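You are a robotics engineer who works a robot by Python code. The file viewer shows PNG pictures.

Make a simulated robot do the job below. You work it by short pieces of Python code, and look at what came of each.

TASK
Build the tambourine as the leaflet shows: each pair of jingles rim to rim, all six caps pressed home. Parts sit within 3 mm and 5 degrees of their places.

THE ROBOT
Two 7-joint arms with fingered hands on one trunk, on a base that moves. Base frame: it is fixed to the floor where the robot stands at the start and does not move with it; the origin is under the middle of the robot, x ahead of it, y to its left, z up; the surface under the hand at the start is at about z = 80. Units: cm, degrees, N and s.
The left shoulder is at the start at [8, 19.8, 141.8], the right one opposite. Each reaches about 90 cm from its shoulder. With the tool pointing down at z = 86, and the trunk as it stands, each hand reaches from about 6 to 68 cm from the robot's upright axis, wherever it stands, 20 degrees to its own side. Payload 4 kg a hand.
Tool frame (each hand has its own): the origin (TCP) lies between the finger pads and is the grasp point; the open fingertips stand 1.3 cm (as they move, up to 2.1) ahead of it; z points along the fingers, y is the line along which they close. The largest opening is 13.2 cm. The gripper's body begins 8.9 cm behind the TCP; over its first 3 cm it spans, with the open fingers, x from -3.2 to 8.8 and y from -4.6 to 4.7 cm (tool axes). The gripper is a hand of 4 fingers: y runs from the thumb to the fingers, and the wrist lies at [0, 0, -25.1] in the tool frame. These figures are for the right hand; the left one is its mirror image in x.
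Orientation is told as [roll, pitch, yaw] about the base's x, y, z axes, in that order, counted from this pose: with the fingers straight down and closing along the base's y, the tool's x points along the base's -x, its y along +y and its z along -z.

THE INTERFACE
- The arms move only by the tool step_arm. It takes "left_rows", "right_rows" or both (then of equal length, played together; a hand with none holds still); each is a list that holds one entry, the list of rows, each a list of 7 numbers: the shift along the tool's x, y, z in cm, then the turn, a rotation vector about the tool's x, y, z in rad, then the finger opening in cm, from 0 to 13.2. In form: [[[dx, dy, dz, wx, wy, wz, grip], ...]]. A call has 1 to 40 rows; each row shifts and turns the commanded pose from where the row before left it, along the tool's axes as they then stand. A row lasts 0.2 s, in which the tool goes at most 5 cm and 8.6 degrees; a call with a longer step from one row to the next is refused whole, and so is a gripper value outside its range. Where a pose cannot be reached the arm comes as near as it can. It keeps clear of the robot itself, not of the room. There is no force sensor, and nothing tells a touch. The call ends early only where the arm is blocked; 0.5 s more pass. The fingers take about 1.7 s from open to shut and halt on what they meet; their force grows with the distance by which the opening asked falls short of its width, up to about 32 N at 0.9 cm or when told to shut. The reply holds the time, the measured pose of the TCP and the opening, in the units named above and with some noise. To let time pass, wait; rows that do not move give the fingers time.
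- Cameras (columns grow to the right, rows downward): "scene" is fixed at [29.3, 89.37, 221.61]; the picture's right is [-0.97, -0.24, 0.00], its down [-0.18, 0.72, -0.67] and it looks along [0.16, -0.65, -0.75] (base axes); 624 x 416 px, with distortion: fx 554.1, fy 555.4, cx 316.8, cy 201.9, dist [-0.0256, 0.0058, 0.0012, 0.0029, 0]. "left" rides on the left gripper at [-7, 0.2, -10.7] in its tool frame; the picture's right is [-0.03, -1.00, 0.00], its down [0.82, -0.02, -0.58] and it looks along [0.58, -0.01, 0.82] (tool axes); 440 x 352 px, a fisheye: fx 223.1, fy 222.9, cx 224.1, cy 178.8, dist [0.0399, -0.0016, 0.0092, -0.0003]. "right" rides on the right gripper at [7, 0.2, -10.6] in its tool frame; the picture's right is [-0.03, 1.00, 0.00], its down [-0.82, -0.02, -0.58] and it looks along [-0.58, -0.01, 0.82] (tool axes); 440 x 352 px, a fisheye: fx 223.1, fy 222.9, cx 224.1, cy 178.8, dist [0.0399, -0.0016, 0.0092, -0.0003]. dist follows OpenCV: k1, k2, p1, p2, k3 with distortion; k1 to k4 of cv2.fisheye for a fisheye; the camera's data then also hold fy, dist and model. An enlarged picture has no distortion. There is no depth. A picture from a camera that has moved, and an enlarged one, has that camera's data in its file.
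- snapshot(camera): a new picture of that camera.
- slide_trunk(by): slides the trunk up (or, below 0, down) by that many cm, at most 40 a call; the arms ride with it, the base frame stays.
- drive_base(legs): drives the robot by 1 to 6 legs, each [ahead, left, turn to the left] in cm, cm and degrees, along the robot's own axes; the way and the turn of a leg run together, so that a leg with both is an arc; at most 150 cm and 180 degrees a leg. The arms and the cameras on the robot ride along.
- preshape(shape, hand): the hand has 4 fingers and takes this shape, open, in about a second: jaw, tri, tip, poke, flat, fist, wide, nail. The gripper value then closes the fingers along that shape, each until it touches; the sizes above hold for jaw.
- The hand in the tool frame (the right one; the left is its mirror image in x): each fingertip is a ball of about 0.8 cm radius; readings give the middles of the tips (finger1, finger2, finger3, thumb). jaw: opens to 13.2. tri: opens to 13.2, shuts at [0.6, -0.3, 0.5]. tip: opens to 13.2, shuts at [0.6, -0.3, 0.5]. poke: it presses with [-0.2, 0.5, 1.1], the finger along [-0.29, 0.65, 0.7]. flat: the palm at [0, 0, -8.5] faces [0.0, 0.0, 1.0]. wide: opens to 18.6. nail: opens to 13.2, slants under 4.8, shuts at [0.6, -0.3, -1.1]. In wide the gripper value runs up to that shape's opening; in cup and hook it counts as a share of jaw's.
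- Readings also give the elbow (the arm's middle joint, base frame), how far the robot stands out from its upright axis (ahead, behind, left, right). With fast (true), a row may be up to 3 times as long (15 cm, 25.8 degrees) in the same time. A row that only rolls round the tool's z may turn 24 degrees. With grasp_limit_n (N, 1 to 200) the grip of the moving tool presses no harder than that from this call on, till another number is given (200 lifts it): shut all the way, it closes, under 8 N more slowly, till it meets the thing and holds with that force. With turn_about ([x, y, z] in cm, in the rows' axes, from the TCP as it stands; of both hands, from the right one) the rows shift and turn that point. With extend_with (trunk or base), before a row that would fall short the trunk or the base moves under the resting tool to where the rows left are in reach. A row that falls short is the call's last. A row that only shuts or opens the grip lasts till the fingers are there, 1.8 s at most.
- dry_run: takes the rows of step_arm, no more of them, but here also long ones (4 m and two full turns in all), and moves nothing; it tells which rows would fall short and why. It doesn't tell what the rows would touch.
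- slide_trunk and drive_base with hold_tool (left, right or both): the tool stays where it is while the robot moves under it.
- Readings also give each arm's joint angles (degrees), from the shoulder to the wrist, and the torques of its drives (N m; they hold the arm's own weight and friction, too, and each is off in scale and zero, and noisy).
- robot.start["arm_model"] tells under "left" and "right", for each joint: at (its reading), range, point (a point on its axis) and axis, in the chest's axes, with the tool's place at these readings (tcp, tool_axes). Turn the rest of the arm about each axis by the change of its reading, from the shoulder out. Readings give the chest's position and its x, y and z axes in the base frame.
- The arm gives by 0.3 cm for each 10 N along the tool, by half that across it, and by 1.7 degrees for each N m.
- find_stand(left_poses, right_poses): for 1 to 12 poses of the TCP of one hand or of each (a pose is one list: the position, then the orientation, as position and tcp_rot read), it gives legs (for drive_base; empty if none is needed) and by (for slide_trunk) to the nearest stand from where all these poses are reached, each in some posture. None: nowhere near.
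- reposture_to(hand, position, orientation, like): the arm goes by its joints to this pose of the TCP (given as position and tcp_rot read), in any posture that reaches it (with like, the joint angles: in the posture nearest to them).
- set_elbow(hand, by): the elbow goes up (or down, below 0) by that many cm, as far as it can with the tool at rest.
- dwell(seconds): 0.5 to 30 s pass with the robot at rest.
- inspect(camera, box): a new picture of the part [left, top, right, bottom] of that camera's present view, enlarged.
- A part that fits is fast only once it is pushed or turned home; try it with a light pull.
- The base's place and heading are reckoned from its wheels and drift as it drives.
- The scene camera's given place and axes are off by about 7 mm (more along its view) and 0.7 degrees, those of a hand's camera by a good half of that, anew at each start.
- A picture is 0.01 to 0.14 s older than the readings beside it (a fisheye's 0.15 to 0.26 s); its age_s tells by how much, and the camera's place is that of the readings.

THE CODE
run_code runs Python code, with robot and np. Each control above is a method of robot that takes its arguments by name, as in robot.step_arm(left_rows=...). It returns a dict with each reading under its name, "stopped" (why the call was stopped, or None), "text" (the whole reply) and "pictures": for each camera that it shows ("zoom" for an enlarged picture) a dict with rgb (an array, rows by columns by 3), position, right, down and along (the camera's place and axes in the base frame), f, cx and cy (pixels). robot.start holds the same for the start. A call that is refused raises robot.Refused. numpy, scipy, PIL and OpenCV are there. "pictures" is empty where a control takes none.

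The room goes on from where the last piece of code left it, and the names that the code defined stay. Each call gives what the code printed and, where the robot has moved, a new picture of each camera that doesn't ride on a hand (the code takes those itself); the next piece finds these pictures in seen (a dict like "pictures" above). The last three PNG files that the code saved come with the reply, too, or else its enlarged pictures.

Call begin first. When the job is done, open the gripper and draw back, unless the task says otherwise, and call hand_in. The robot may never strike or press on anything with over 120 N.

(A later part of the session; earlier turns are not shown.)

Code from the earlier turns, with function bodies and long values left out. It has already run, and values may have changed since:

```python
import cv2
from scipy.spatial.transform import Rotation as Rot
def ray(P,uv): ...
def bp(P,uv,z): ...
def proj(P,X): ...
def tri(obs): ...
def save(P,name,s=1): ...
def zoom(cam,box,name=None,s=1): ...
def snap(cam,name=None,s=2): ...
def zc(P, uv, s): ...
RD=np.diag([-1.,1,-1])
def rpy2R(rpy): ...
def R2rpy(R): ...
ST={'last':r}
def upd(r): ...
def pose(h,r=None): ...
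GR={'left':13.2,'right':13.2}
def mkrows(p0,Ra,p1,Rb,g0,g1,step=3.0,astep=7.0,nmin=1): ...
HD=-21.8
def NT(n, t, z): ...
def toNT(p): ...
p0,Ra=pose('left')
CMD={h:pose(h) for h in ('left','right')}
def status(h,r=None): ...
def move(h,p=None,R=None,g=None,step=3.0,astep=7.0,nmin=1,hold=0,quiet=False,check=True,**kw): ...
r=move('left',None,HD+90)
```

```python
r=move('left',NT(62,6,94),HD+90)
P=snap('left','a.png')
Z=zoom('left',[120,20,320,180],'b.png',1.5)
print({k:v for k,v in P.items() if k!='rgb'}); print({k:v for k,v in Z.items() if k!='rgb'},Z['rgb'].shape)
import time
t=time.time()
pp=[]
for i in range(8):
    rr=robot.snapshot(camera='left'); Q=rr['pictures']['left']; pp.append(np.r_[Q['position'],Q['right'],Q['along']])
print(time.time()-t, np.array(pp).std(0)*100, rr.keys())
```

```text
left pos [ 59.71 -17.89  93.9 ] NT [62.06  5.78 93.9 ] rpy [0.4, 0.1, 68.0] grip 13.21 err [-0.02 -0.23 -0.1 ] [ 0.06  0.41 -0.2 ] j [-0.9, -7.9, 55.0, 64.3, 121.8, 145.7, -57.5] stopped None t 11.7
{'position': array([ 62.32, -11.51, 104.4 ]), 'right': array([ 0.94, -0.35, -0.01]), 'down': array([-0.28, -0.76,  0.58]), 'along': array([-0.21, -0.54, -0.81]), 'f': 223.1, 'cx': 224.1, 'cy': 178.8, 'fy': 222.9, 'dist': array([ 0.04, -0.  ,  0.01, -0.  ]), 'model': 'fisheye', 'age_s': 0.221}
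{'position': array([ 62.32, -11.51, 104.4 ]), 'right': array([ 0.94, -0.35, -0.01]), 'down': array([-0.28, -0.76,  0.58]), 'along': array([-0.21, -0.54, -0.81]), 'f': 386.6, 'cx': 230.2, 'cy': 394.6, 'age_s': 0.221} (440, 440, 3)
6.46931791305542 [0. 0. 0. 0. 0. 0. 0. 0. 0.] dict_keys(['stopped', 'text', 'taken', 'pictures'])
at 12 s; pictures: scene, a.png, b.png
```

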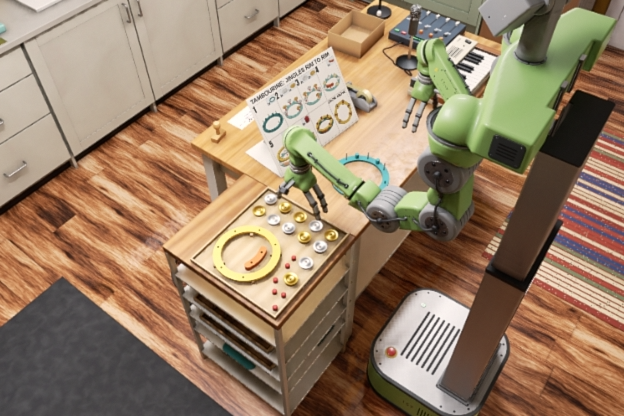

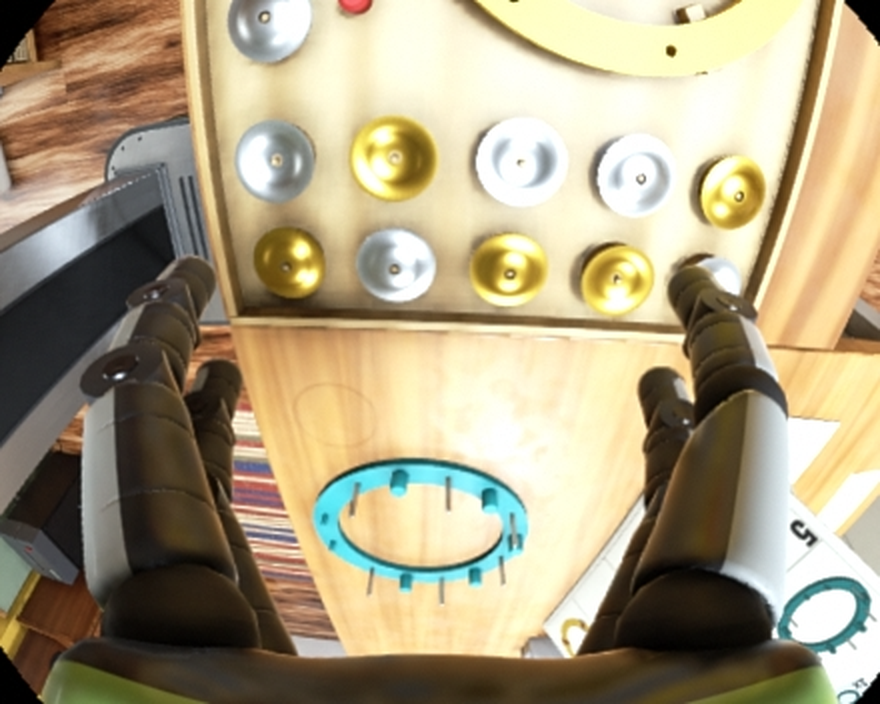

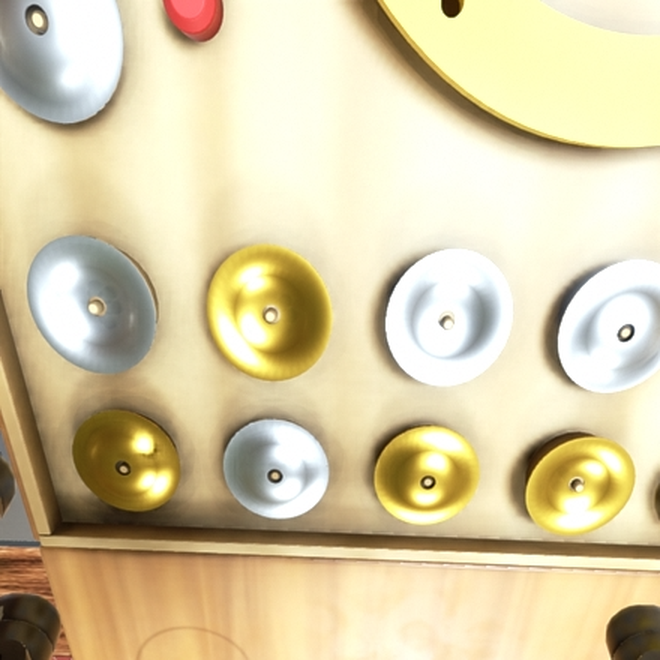

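```python
t=time.time()
for i in range(6):
    rr=upd(robot.dwell(seconds=0.5)); Q=snap('left'); print(rr['left_position'],rr['left_tcp_rot'],np.round(Q['right'],4).tolist(),np.round(Q['along'],4).tolist(),Q['position'],rr['left_joint angles'],rr['chest position'],rr['robot x, y, heading'])
print(time.time()-t)
print(CMD['left'][0])
```

```text
[59.73, -17.92, 93.88] [0.3, 0.1, 68.0] [0.9357, -0.3527, -0.0026] [-0.2061, -0.5407, -0.8156] [ 62.15 -11.4  104.42] [-0.9, -7.8, 54.7, 64.5, 122.0, 145.4, -57.2] [6.33, -16.9, 136.85] [5.88, -16.98, -21.8]
[59.69, -17.9, 93.91] [0.2, 0.1, 68.0] [0.9357, -0.3529, -0.002] [-0.2057, -0.5408, -0.8156] [ 62.1  -11.38 104.45] [-0.9, -7.9, 54.7, 64.6, 122.0, 145.4, -57.3] [6.13, -16.92, 136.82] [5.88, -16.98, -21.8]
[59.7, -17.91, 93.91] [0.2, 0.1, 68.0] [0.9356, -0.3529, -0.0021] [-0.2058, -0.5407, -0.8156] [ 62.11 -11.39 104.44] [-0.9, -7.9, 54.7, 64.6, 122.0, 145.4, -57.3] [6.14, -16.92, 136.82] [5.88, -16.98, -21.8]
[59.7, -17.91, 93.9] [0.2, 0.1, 68.0] [0.9356, -0.3529, -0.0022] [-0.2059, -0.5407, -0.8156] [ 62.12 -11.39 104.44] [-0.9, -7.9, 54.7, 64.6, 122.0, 145.4, -57.3] [6.15, -16.92, 136.82] [5.88, -16.98, -21.8]
[59.7, -17.91, 93.9] [0.2, 0.1, 68.0] [0.9356, -0.3529, -0.0022] [-0.2059, -0.5407, -0.8156] [ 62.12 -11.39 104.44] [-0.9, -7.9, 54.7, 64.6, 122.0, 145.4, -57.3] [6.15, -16.92, 136.82] [5.88, -16.98, -21.8]
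[59.7, -17.91, 93.9] [0.2, 0.1, 68.0] [0.9356, -0.3529, -0.0022] [-0.2059, -0.5407, -0.8156] [ 62.12 -11.39 104.44] [-0.9, -7.9, 54.7, 64.6, 122.0, 145.4, -57.3] [6.15, -16.92, 136.82] [5.88, -16.98, -21.8]
8.958963394165039
[ 59.73 -17.66  94.  ]
at 15 s; pictures: scene
```

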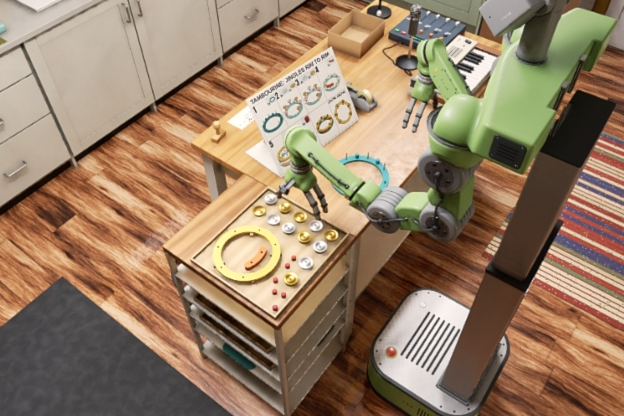

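```python
def rel(h,d=(0,0,0),w=(0,0,0),g=None,n=1,hold=0,**kw):
    # d: base-frame shift cm, w: base-frame rotvec deg
    p,R=pose(h); g=GR[h] if g is None else g
    R1=Rot.from_rotvec(np.radians(w)).as_matrix()@R
    rows=mkrows(p,R,p+np.array(d,float),R1,g,g,3,7,n)+[[0,0,0,0,0,0,float(g)]]*hold
    r=upd(robot.step_arm(**{h+'_rows':[rows]},**kw)); GR[h]=g
    if r['stopped']: print('STOPPED',r['text'])
    return r
for d in [(0,0,0),(0,0,0),(0,0.25,0),(0,0,0.1),(0.05,0,0),(0.05,0,0),(-0.05,0,0),(-0.05,0,0),(0,-0.05,0),(0,-0.05,0),(0,0,-1),(0,0,1)]:
    a=pose('left')[0]; rr=rel('left',d); b=pose('left')[0]; rr=upd(robot.dwell(seconds=0.8)); c=pose('left')[0]
    print(d,b-a,c-a,rr['left_tcp_rot'],rr['chest position'],rr['time_s'])
```

```text
(0, 0, 0) [0. 0. 0.] [0. 0. 0.] [0.2, 0.1, 68.0] [6.15, -16.92, 136.82] 15.8
(0, 0, 0) [0. 0. 0.] [0. 0. 0.] [0.2, 0.1, 68.0] [6.15, -16.92, 136.82] 16.9
(0, 0.25, 0) [0.03 0.16 0.03] [0.03 0.15 0.02] [0.2, 0.1, 68.0] [6.14, -16.92, 136.82] 18.4
(0, 0, 0.1) [-0.17  0.23 -0.04] [-0.17  0.23 -0.05] [0.2, 0.1, 68.0] [6.14, -16.92, 136.82] 19.8
(0.05, 0, 0) [0.13 0.05 0.13] [0.12 0.05 0.11] [0.2, 0.1, 68.0] [6.14, -16.92, 136.82] 21.5
(0.05, 0, 0) [0.06 0.04 0.04] [0.06 0.04 0.04] [0.2, 0.1, 68.0] [6.15, -16.92, 136.82] 22.8
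(-0.05, 0, 0) [-0.01 -0.09  0.16] [-0.01 -0.08  0.15] [0.2, 0.1, 68.0] [6.14, -16.92, 136.82] 24.1
(-0.05, 0, 0) [-0.06  0.03 -0.13] [-0.07  0.05 -0.08] [0.2, 0.1, 68.0] [6.14, -16.92, 136.82] 25.6
(0, -0.05, 0) [-0.1  -0.14  0.13] [-0.1  -0.15  0.13] [0.2, 0.1, 68.0] [6.14, -16.92, 136.82] 26.9
(0, -0.05, 0) [0. 0. 0.] [0. 0. 0.] [0.2, 0.1, 68.0] [6.14, -16.92, 136.82] 28.0
(0, 0, -1) [-0.01 -0.08 -1.14] [-0.02 -0.1  -1.12] [0.2, 0.1, 68.0] [6.17, -17.05, 136.35] 29.5
(0, 0, 1) [0.15 0.15 0.91] [0.13 0.15 0.88] [0.2, 0.1, 68.0] [6.29, -16.94, 136.13] 30.8
at 31 s; pictures: scene
```

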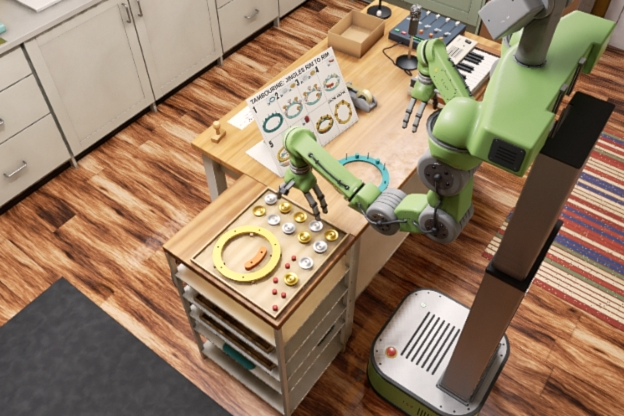

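```python
CMD['left']=(CMD['left'][0]+np.array([0,0.15,0.1])+np.array([-0.1,-0.14,-0.04]), rpy2R([0.2,0.1,68.05]))
LOG=[]
def settle(s=0.8):
    r=upd(robot.dwell(seconds=s))
    LOG.append({h:(CMD[h][0].copy(),CMD[h][1].copy(),*pose(h),r[h+'_joint angles']) for h in ('left','right')})
    return r
def rel(h,d=(0,0,0),w=(0,0,0),**kw):
    p,R=CMD[h]
    return move(h,p+np.array(d,float),Rot.from_rotvec(np.radians(w)).as_matrix()@R,**kw)
move('left',NT(58,-25,93),HD+90); settle()
P=snap('left','a.png')
print(bp(P,[224,100],81))
```

```text
left pos [ 44.18 -45.05  93.04] NT [ 57.84 -25.22  93.04] rpy [0.0, 0.0, 68.0] grip 13.21 err [-0.23 -0.14  0.04] [ 0.   0.  -0.2] j [-39.6, 16.2, 30.5, 64.3, 123.3, 143.7, -17.2] stopped None t 34.2
[ 44.71 -44.2   81.  ]
at 35 s; pictures: scene, a.png
```

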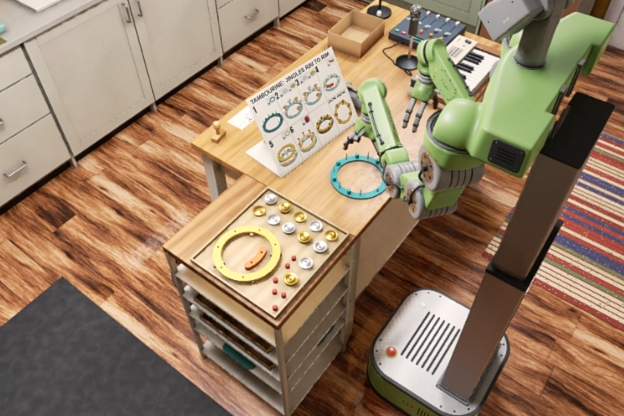

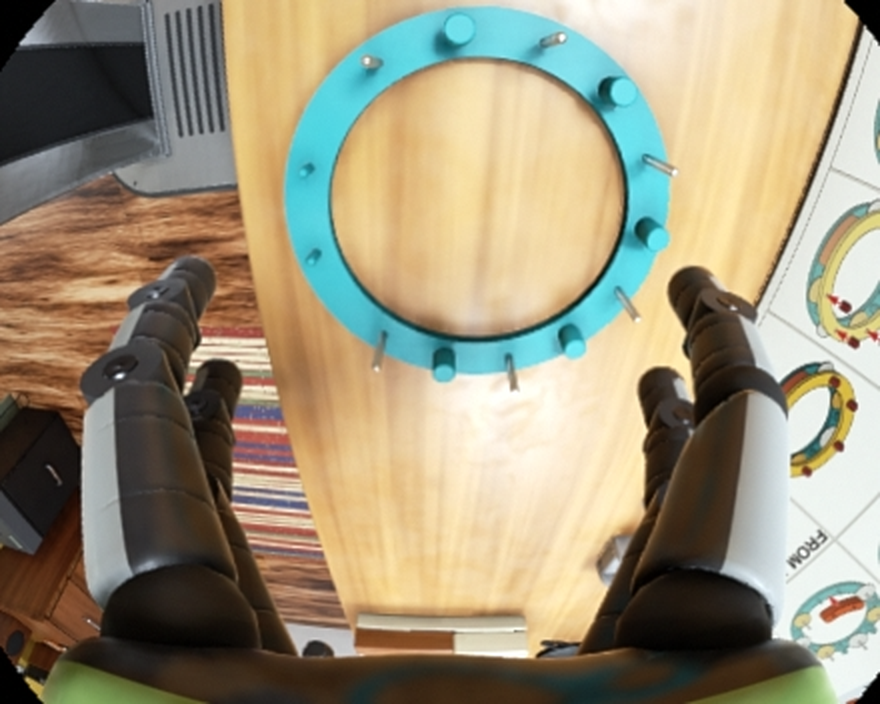

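```python
def mosaic(ims,cols,name,s=1):
    ims=[i['rgb'] if isinstance(i,dict) else i for i in ims]
    h=max(i.shape[0] for i in ims); w=max(i.shape[1] for i in ims)
    rows=(len(ims)+cols-1)//cols
    M=np.zeros((rows*h,cols*w,3),np.uint8)
    for k,i in enumerate(ims): M[(k//cols)*h:(k//cols)*h+i.shape[0],(k%cols)*w:(k%cols)*w+i.shape[1]]=i
    save(M,name,s)
zs=[]
for uv in [(186,31),(277,20),(330,82),(314,152),(256,186),(190,176)]:
    Z=zoom('left',[uv[0]-30,max(0,uv[1]-30),uv[0]+30,max(0,uv[1]-30)+60]); zs.append(Z); print(Z['f'],Z['cx'],Z['cy'],Z['rgb'].shape,np.round(Z['along'],3))
mosaic(zs,3,'a.png')
Zs=zoom('scene',[322,148,397,203],'b.png',1.6)
```

```text
991.0 432.9 1011.0 (440, 440, 3) [-0.2  -0.54 -0.81]
950.4 -64.2 994.9 (440, 440, 3) [-0.2  -0.54 -0.81]
1082.2 -392.5 781.0 (440, 440, 3) [-0.2  -0.54 -0.81]
1346.8 -369.5 401.1 (440, 440, 3) [-0.2  -0.54 -0.81]
1582.1 -13.4 166.8 (440, 440, 3) [-0.2  -0.54 -0.81]
1582.1 468.9 240.5 (440, 440, 3) [-0.2  -0.54 -0.81]
at 35 s; pictures: a.png, b.png
```

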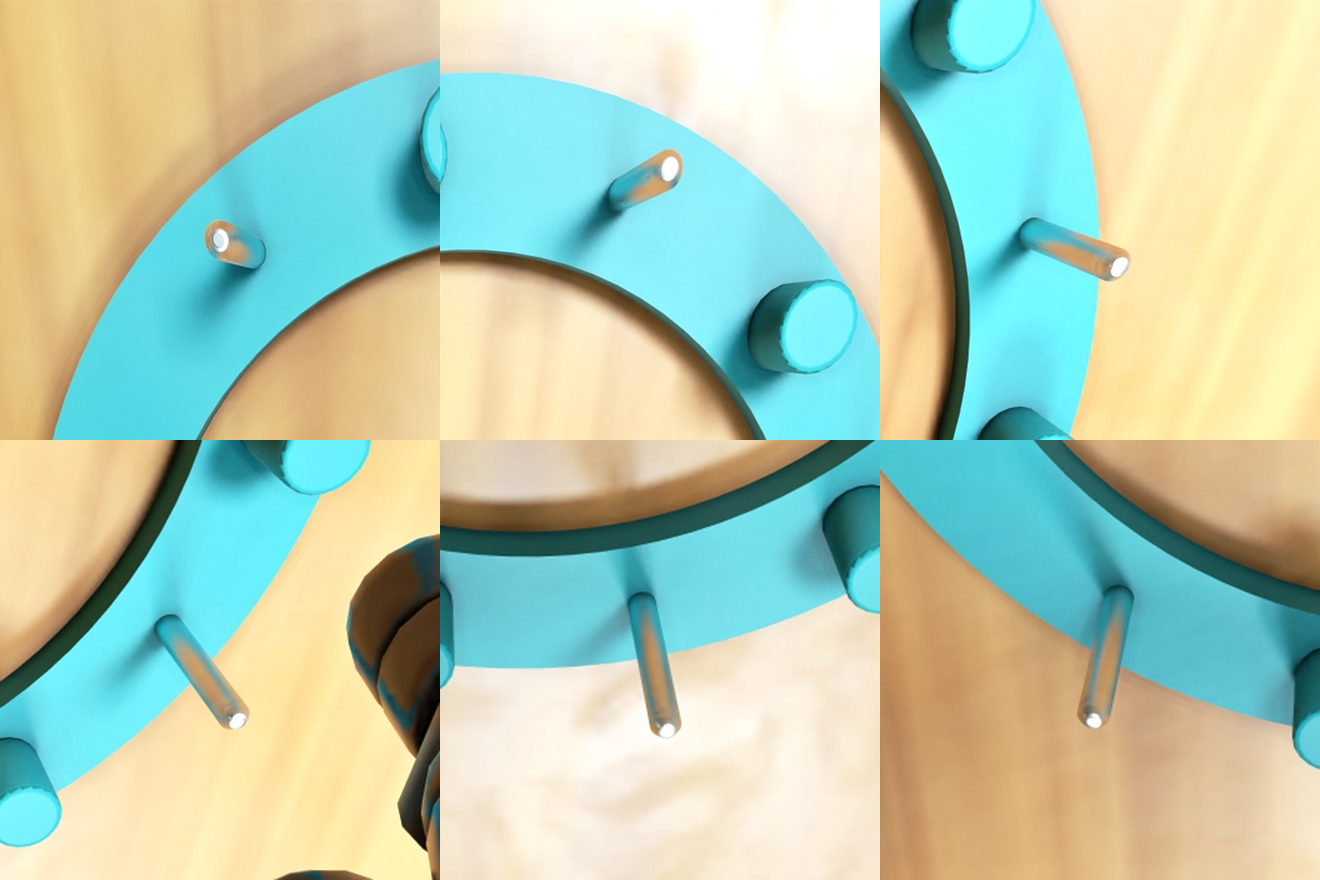

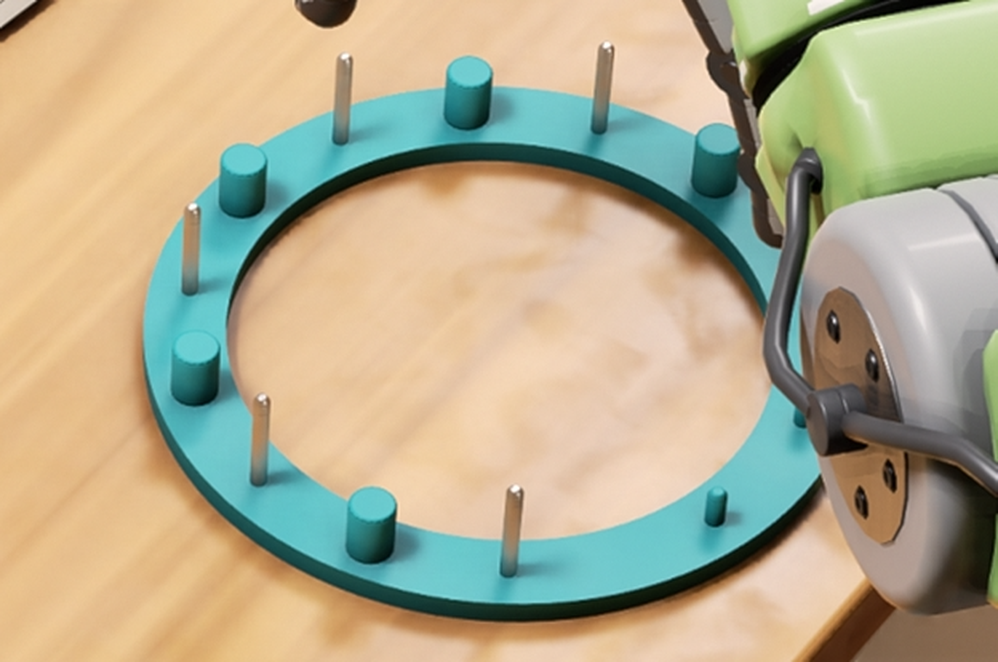

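```python
tips_px=[(220,239),(669-440,168),(1120-880,266),(237,720-440),(666-440,731-440),(1093-880,720-440)]
base_px=[(252,253),(622-440,197),(1032-880,232),(167,626-440),(639-440,602-440),(1120-880,596-440)]
PIN0=[]
for Z,t,b in zip(zs,tips_px,base_px):
    B=bp(Z,b,80.8); d=ray(Z,t)[0]; o=np.array(Z['position'])
    s=((B-o)[:2]@d[:2])/(d[:2]@d[:2]); T=o+s*d; print(B,T)
    PIN0.append(bp(Z,t,84.3))
PIN0=np.array(PIN0); print(PIN0)
from scipy import ndimage as ndi
def find_tip(Z,pred,rpx,maxd):
    a=Z['rgb'].astype(float); w=ndi.gaussian_filter(a.min(2),0.7)
    H,W=w.shape; yy,xx=np.mgrid[:H,:W]
    # centre-surround response
    resp=ndi.gaussian_filter(w,rpx*0.55)-ndi.gaussian_filter(w,rpx*1.3)
    m=np.hypot(xx-pred[0],yy-pred[1])<maxd
    if not m.any(): return None
    k=np.argmax(np.where(m,resp,-1e9)); y0,x0=divmod(k,W)
    rr=np.hypot(xx-x0,yy-y0)
    hi=np.percentile(w[rr<rpx*0.6],60); lo=np.percentile(w[(rr>rpx*1.1)&(rr<rpx*1.6)],50)
    th=hi-0.3*(hi-lo)
    lab,n=ndi.label((w>th)&(rr<rpx*2))
    if lab[y0,x0]==0: return None
    c=lab==lab[y0,x0]
    return np.array([xx[c].mean(),yy[c].mean()]),c.sum()/(np.pi*rpx**2),hi-lo
for Z,t,X in zip(zs,tips_px,PIN0):
    dep=(X-Z['position'])@Z['along']; rpx=0.115*Z['f']/dep
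    print(rpx,t,find_tip(Z,t,rpx,30))
```

```text
[ 44.06 -36.58  80.8 ] [ 44.1  -36.54  84.17]
[ 51.72 -38.34  80.8 ] [ 51.72 -38.27  84.27]
[ 55.3  -45.24  80.8 ] [ 55.31 -45.22  84.25]
[ 52.25 -52.44  80.8 ] [ 52.27 -52.43  84.27]
[ 44.75 -54.75  80.8 ] [ 44.79 -54.75  84.32]
[ 38.22 -50.54  80.8 ] [ 38.22 -50.54  84.29]
[[ 44.11 -36.55  84.3 ]
 [ 51.71 -38.27  84.3 ]
 [ 55.29 -45.21  84.3 ]
 [ 52.26 -52.41  84.3 ]
 [ 44.79 -54.77  84.3 ]
 [ 38.23 -50.54  84.3 ]]
7.545038714243511 (220, 239) (array([220.9 , 239.77]), np.float64(1.2748586331046314), np.float64(88.02789833567226))
7.535707471632551 (229, 168) (array([229.58, 168.12]), np.float64(1.4069406779460374), np.float64(78.61076404452123))
7.094491959594149 (240, 266) (array([238.67, 266.21]), np.float64(1.176306426861158), np.float64(73.41527465539576))
7.019440171151217 (237, 280) (array([237.1 , 280.54]), np.float64(0.9431874850461509), np.float64(83.72324090560005))
7.31935634389665 (226, 291) (array([228.17, 295.29]), np.float64(1.9785570536339199), np.float64(97.91164723752183))
7.6159387928654585 (213, 280) (array([214.19, 280.78]), np.float64(0.7024464253417005), np.float64(122.42243473576892))
at 35 s; pictures: none, as the robot has not moved
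```

```python
def zoomat(cam,P,X,half=20):
    uv=proj(P,X); W,H=(624,416) if cam=='scene' else (440,352)
    if not(3<uv[0]<W-3 and 3<uv[1]<H-3): return None
    x0=int(np.clip(uv[0]-half,0,W-2*half)); y0=int(np.clip(uv[1]-half,0,H-2*half))
    return zoom(cam,[x0,y0,x0+2*half,y0+2*half])
VIEWS=[]
def calview(h,pts):
    r=settle(1.0); P=snap(h)
    v={'h':h,'P':P,'cmd':(CMD[h][0].copy(),CMD[h][1].copy()),'read':pose(h),'j':r[h+'_joint angles'],'Z':[zoomat(h,P,X,22) for X in pts]}
    VIEWS.append(v); return v
C0=np.array([46.1,-45.6,0])
def viewpose(yaw,z,back=3.0,tilt=0,side=0,roll=0):
    # tilt>0: camera looks more straight down
    R=rpy2R([0,0,yaw]); ex=R[:,0]; ey=R[:,1]
    p=C0+np.array([0,0,z])-ex*back+ey*side
    R=R@Rot.from_euler('yx',[-tilt,roll],degrees=True).as_matrix()
    return p,R
calview('left',PIN0)
for a in [(HD+90,90,2),(HD+45,91,2),(HD,91,1),(HD+20,96,0),(HD+135,91,2),(HD+180,91,2),(HD+225,92,2),(HD+200,96,0)]:
    try:
        move('left',*viewpose(*a)); calview('left',PIN0)
    except RuntimeError as e: print(a,str(e)[:300])
mosaic([v['P'] for v in VIEWS],3,'a.png')
```

```text
left pos [ 46.69 -43.92  89.99] NT [ 59.74 -23.23  89.99] rpy [0.1, 0.0, 68.1] grip 13.21 err [-0.15 -0.18 -0.01] [ 0.04  0.09 -0.1 ] j [-36.6, 18.0, 25.0, 65.0, 127.8, 137.8, -15.7] stopped None t 36.9
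left pos [ 47.99 -44.77  90.89] NT [ 61.27 -23.53  90.89] rpy [0.1, -0.3, 23.3] grip 13.21 err [ 0.05  0.04 -0.11] [ 0.21 -0.24  0.1 ] j [-36.1, 19.3, 30.1, 57.0, 129.4, 135.1, -59.2] stopped None t 39.6
left pos [ 47.03 -45.99  90.89] NT [ 60.83 -25.02  90.89] rpy [0.1, -0.2, -21.9] grip 13.21 err [ 0.   -0.02 -0.11] [ 0.02 -0.22 -0.1 ] j [-37.6, 18.5, 34.9, 50.9, 131.8, 131.5, -100.5] stopped None t 42.5
left pos [ 46.15 -45.63  96.06] NT [ 59.88 -25.02  96.06] rpy [-0.2, -0.3, -1.7] grip 13.21 err [ 0.05 -0.03  0.06] [-0.21 -0.29  0.1 ] j [-38.2, 15.8, 42.7, 53.3, 122.2, 144.9, -89.2] stopped None t 44.5
left pos [ 45.42 -43.63  91.  ] NT [ 58.46 -23.44  91.  ] rpy [-0.5, 0.0, 112.9] grip 13.21 err [0.11 0.13 0.  ] [ 0.2  -0.46 -0.3 ] j [-38.0, 19.6, 18.6, 73.6, 121.4, 145.5, 24.6] stopped None t 49.3
left pos [ 44.28 -44.91  90.83] NT [ 57.88 -25.05  90.83] rpy [0.0, -0.3, 158.2] grip 13.21 err [ 0.04 -0.05 -0.17] [0.11 0.28 0.  ] j [-39.7, 24.0, 11.6, 76.2, 121.4, 146.1, 71.2] stopped None t 52.1
left pos [ 44.42 -46.48  91.82] NT [ 58.6  -26.46  91.82] rpy [-0.1, 0.2, -156.4] grip 13.21 err [ 0.16 -0.09 -0.18] [ 0.17 -0.14  0.4 ] j [-40.5, 29.2, 6.5, 76.6, 120.3, 147.1, 116.3] stopped None t 54.8
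left pos [ 46.03 -45.52  95.84] NT [ 59.73 -24.96  95.84] rpy [0.0, 0.2, 178.3] grip 13.21 err [-0.07  0.08 -0.16] [-0.01 -0.2   0.1 ] j [-38.3, 25.4, 19.3, 72.3, 110.2, 159.0, 78.8] stopped None t 57.1
at 58 s; pictures: scene, a.png
```

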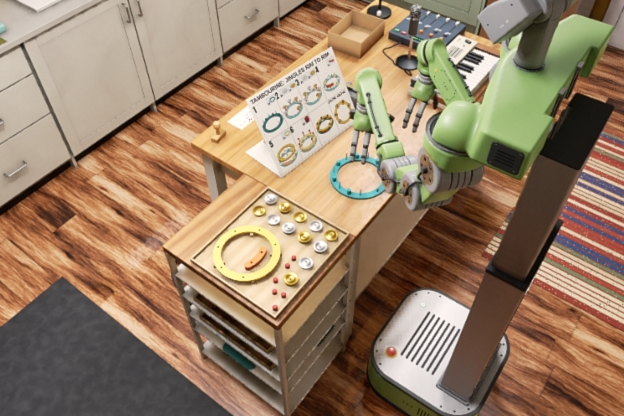

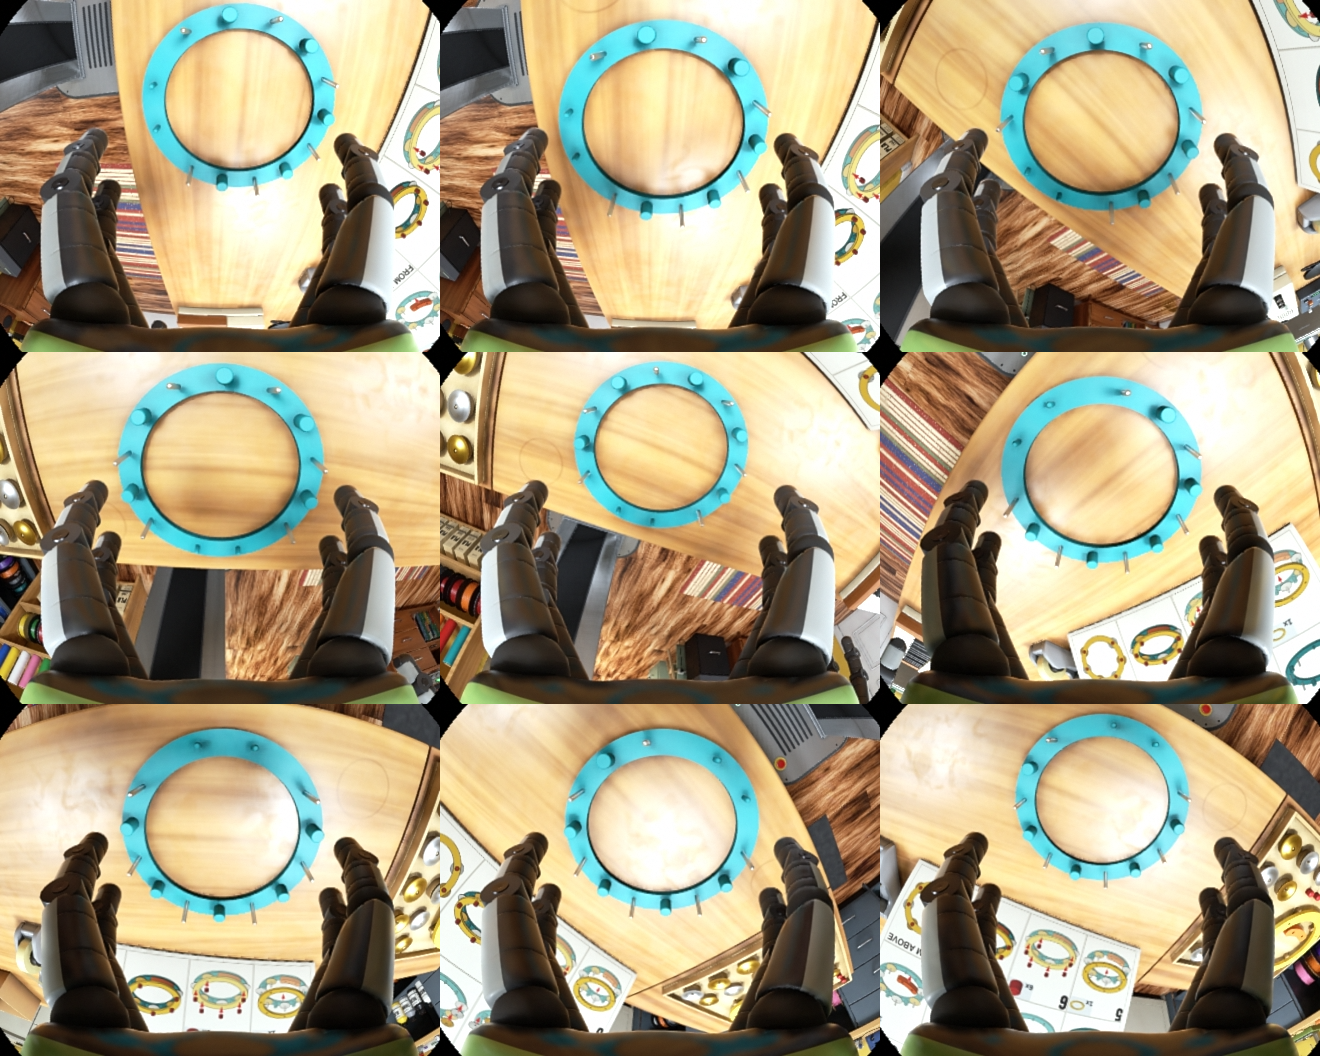

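```python
for a in [(HD+180,91,0,-22),(HD+180,91,-2,-35),(HD+160,93,1,0,0,20),(HD+90,92,3,20),(HD+90,92,0,-22),(HD+90,93,1,0,0,25),(HD+20,92,3,22),(HD,92,4,33),(HD+90,92,1)]:
    try:
        p,R=viewpose(*a); print(a,toNT(p),toNT(p-25*R[:,2]),toNT(p+R@[-7,0,-10.7]))
        if toNT(p-25*R[:,2])[0]>66: print('skip'); continue
        move('left',p,R); calview('left',PIN0)
    except RuntimeError as e: print(a,str(e)[:300])
mosaic([v['P'] for v in VIEWS[9:]],3,'a.png')
```

```text
(158.2, 91, 0, -22) [ 59.83 -25.01  91.  ] [ 50.46 -25.04 114.18] [ 49.33 -25.05  98.3 ]
left pos [ 46.21 -45.57  90.93] NT [ 59.92 -24.94  90.93] rpy [0.0, 21.9, 158.1] grip 13.21 err [ 0.11  0.03 -0.07] [ 0.04  0.09 -0.1 ] j [-45.8, 14.6, 9.6, 90.3, 122.2, 121.9, 89.3] stopped None t 59.4
(158.2, 91, -2, -35) [ 61.83 -25.    91.  ] [ 47.49 -25.05 111.48] [ 49.95 -25.04  95.75]
left pos [ 47.91 -46.29  90.89] NT [ 61.76 -24.97  90.89] rpy [-0.3, 35.1, 158.3] grip 13.21 err [-0.05  0.05 -0.11] [ 0.19 -0.18  0.27] j [-48.9, 11.4, 6.7, 93.3, 120.7, 105.6, 101.4] stopped None t 61.2
(138.2, 93, 1, 0, 0, 20) [ 58.88 -24.67  93.  ] [ 55.99 -32.72 116.49] [ 51.06 -25.74 103.05]
left pos [ 45.42 -44.94  92.93] NT [ 58.95 -24.65  92.93] rpy [-20.1, 0.2, 138.2] grip 13.21 err [ 0.07 -0.01 -0.07] [-0.06 -0.22  0.  ] j [-47.5, 28.6, 17.7, 60.6, 95.5, 153.5, 45.7] stopped None t 63.9
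(68.2, 92, 3, 20) [ 59.81 -22.01  92.  ] [ 59.84 -30.56 115.49] [ 59.8  -19.09 104.45]
left pos [ 47.15 -42.83  91.98] NT [ 59.76 -22.05  91.98] rpy [-0.2, -19.7, 68.1] grip 13.21 err [-0.06 -0.02 -0.02] [-0.35 -0.06 -0.17] j [-42.8, 26.2, 30.6, 43.4, 103.7, 148.5, -22.3] stopped None t 67.5
(68.2, 92, 0, -22) [ 59.83 -25.01  92.  ] [ 59.79 -15.65 115.18] [ 59.79 -14.51  99.3 ]
left pos [ 46.05 -45.69  91.96] NT [ 59.81 -25.11  91.96] rpy [-0.2, 22.3, 68.0] grip 13.21 err [-0.05 -0.09 -0.04] [-0.35 -0.06 -0.12] j [-29.0, 11.1, 23.6, 78.0, 155.4, 125.5, -9.4] stopped None t 70.1
(68.2, 93, 1, 0, 0, 25) [ 59.82 -24.01  93.  ] [ 49.26 -24.05 115.66] [ 55.28 -17.03 102.7 ]
left pos [ 46.43 -44.69  93.07] NT [ 59.79 -24.04  93.07] rpy [-25.4, -0.1, 68.5] grip 13.21 err [-0.04 -0.02  0.07] [-0.05 -0.41  0.3 ] j [-46.4, 4.0, 27.3, 84.3, 120.7, 120.0, 0.6] stopped None t 72.4
(-1.8000000000000007, 92, 3, 22) [ 62.64 -23.97  92.  ] [ 53.85 -27.21 115.18] [ 64.97 -23.12 104.54]
left pos [ 49.05 -45.73  91.99] NT [ 62.61 -24.03  91.99] rpy [0.2, -21.9, -2.0] grip 13.21 err [-0.05 -0.04 -0.01] [ 0.19  0.09 -0.13] j [-44.8, 10.8, 33.9, 63.5, 118.3, 121.4, -71.6] stopped None t 76.0
(-21.8, 92, 4, 33) [ 63.83 -25.    92.  ] [ 50.21 -25.04 112.97] [ 63.87 -25.   104.79]
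left pos [ 49.76 -47.13  92.01] NT [ 63.79 -25.06  92.01] rpy [0.2, -33.3, -21.9] grip 13.21 err [-0.05 -0.04  0.01] [ 0.04 -0.34  0.01] j [-46.4, 2.6, 33.0, 73.1, 124.3, 102.5, -78.3] stopped None t 78.3
(68.2, 92, 1) [ 59.82 -24.01  92.  ] [ 59.82 -24.01 117.  ] [ 59.8  -17.01 102.7 ]
left pos [ 46.45 -44.58  92.02] NT [ 59.77 -23.93  92.02] rpy [0.0, -0.1, 68.5] grip 13.21 err [-0.02  0.09  0.02] [ 0.09 -0.04  0.3 ] j [-37.3, 18.6, 28.0, 63.2, 124.8, 141.5, -17.5] stopped None t 82.5
at 83 s; pictures: scene, a.png
```

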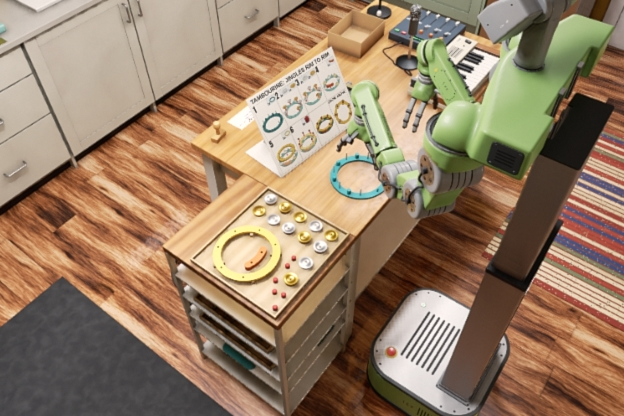

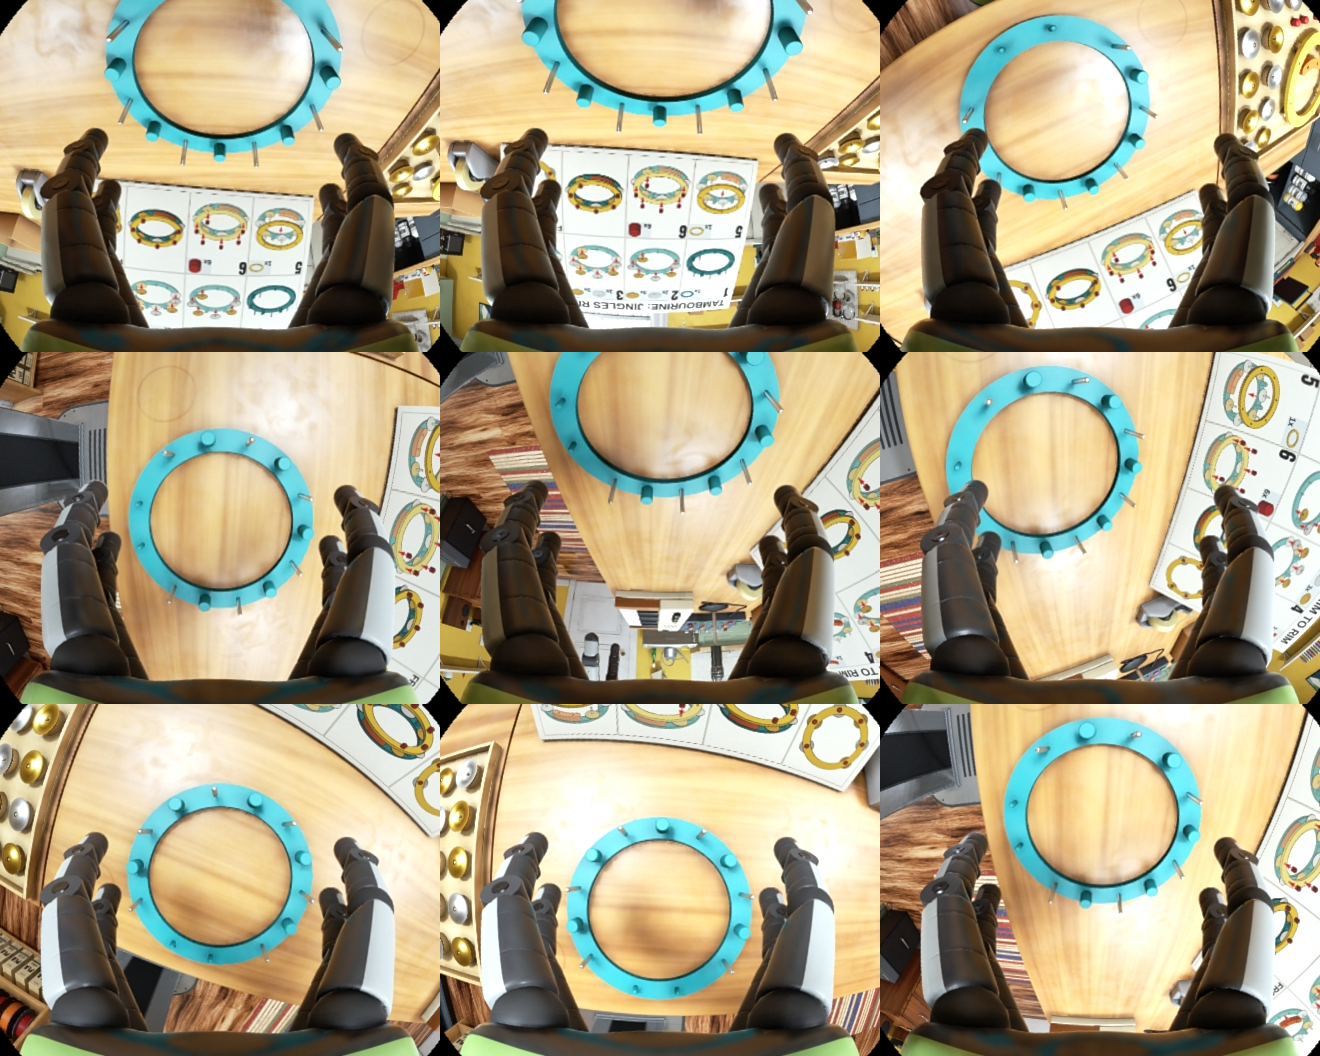

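```python
def crop(Z,c,half,mark=None,s=1):
    a=Z['rgb'] if isinstance(Z,dict) else Z
    M=np.float32([[s,0,(half-c[0])*s],[0,s,(half-c[1])*s]])
    o=cv2.warpAffine(a,M,(int(2*half*s),int(2*half*s)),flags=cv2.INTER_CUBIC)
    for m in (mark or []):
        q=(np.array(m)-c+half)*s
        cv2.circle(o,(int(q[0]*16),int(q[1]*16)),24,(255,0,0),-1,cv2.LINE_AA,4)
    return o
ims=[]
for v in VIEWS:
    v['uv']=[]
    for Z,X in zip(v['Z'],PIN0):
        if Z is None: v['uv'].append(None); ims.append(np.zeros((110,110,3),np.uint8)); continue
        dep=(X-Z['position'])@Z['along']; rpx=0.115*Z['f']/dep
        pr=proj(Z,X); f=find_tip(Z,pr,rpx,rpx*9)
        v['uv'].append(f[0] if f else None)
        c=f[0] if f else pr
        ims.append(crop(Z,c,55,[c]))
mosaic(ims,12,'a.png')
```

```text
at 83 s; pictures: a.png
```

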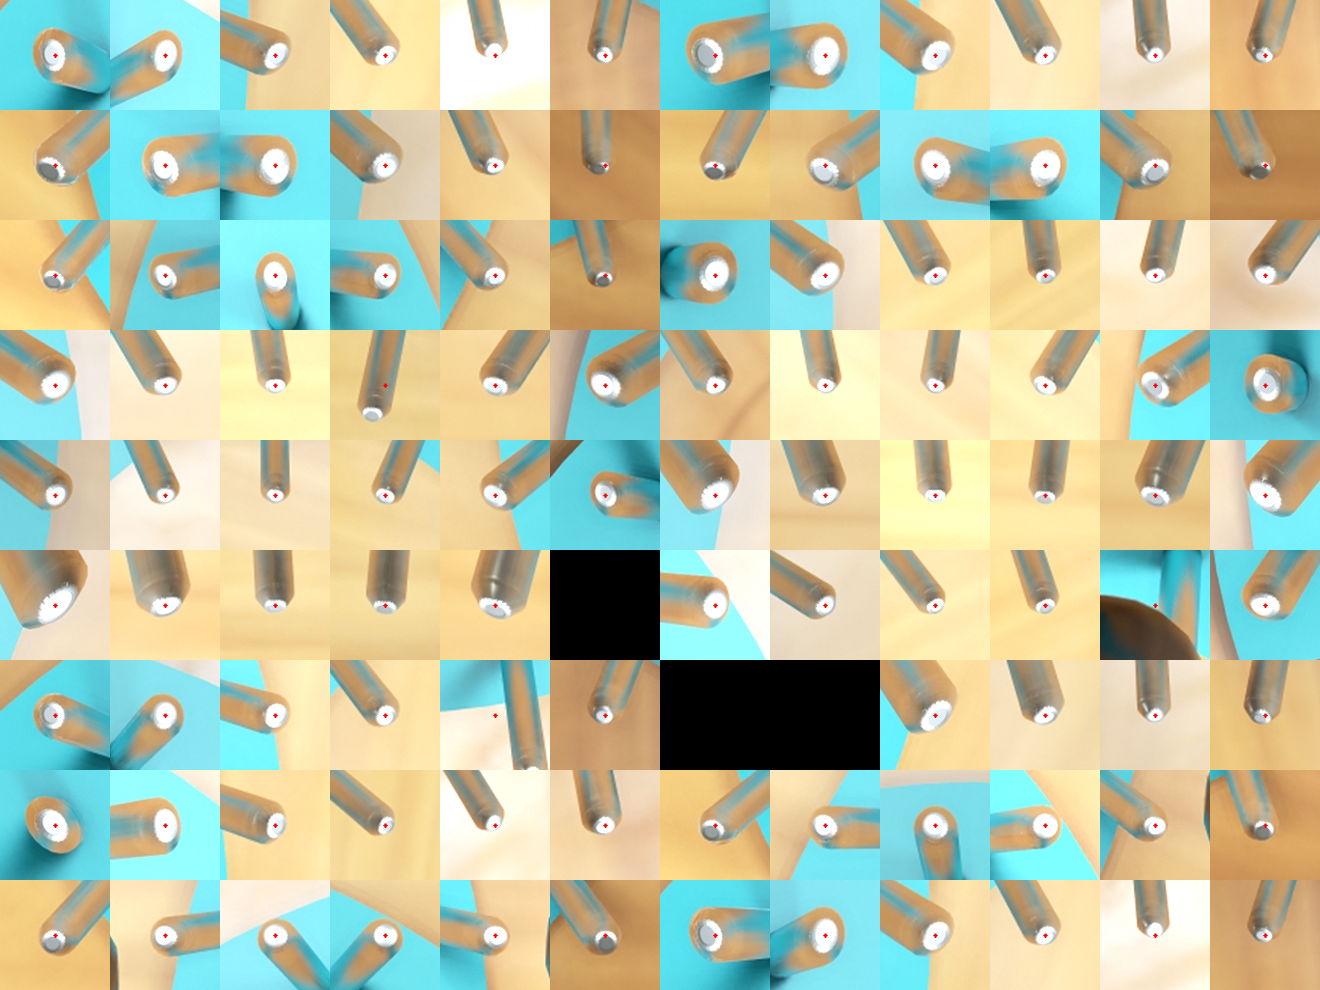

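```python
from scipy.optimize import least_squares
def find_tip2(Z,pred,rpx,maxd):
    a=ndi.gaussian_filter(Z['rgb'].astype(float),(0.6,0.6,0))
    mx=a.max(2); mn=a.min(2)
    w=np.clip(1-((mx-mn)/(mx+1))/0.3,0,1)*np.clip((mn-50)/50,0,1)
    H,W=w.shape; yy,xx=np.mgrid[:H,:W]
    resp=ndi.gaussian_filter(w,rpx*0.6)-ndi.gaussian_filter(w,rpx*1.3)
    m=np.hypot(xx-pred[0],yy-pred[1])<maxd
    if not m.any(): return None
    k=np.argmax(np.where(m,resp,-1e9)); y0,x0=divmod(k,W)
    rr=np.hypot(xx-x0,yy-y0)
    b=ndi.binary_opening((w>0.55)&(rr<rpx*2.2),iterations=2)
    lab,n=ndi.label(b)
    if lab[y0,x0]==0: return None
    c=ndi.binary_fill_holes(lab==lab[y0,x0])
    if (rr[c]>rpx*2.05).sum()>3: return None
    return np.array([xx[c].mean(),yy[c].mean()]),c.sum()/(np.pi*rpx**2)
def camT(P): # camera pose (position, rotation with columns right,down,along)
    M=np.stack([P['right'],P['down'],P['along']],1); U,_,Vt=np.linalg.svd(M)
    return np.array(P['position'],float),U@Vt
def withT(P,o,R):
    Q=dict(P); Q['position']=o; Q['right'],Q['down'],Q['along']=R[:,0],R[:,1],R[:,2]; return Q
# nominal camera in tool frame
def nominal(h):
    os_,Rs=[],[]
    for v in VIEWS:
        if v['h']!=h: continue
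        o,Rc=camT(v['P']); p,R=v['read']; os_.append(R.T@(o-p)); Rs.append(R.T@Rc)
    return np.median(os_,0),Rot.from_matrix(Rs).mean().as_matrix(),np.std(os_,0)
NOM={'left':nominal('left')}; print(NOM)
ims=[]
for v in VIEWS:
    v['uv2']=[]
    for Z,X,u in zip(v['Z'],PIN0,v['uv']):
        if Z is None: v['uv2'].append(None); ims.append(np.zeros((110,110,3),np.uint8)); continue
        dep=(X-Z['position'])@Z['along']; rpx=0.125*Z['f']/dep
        f=find_tip2(Z,u if u is not None else proj(Z,X),rpx,rpx*1.5)
        v['uv2'].append(f[0] if f else None)
        c=f[0] if f else proj(Z,X)
        ims.append(crop(Z,c,27.5,[c] if f else None,2))
mosaic(ims,12,'a.png')
```

```text
{'left': (array([ -6.95,   0.15, -10.57]), array([[-0.03,  0.82,  0.58],
       [-1.  , -0.02, -0.01],
       [-0.  , -0.58,  0.82]]), array([0.1 , 0.11, 0.09]))}
at 83 s; pictures: a.png
```

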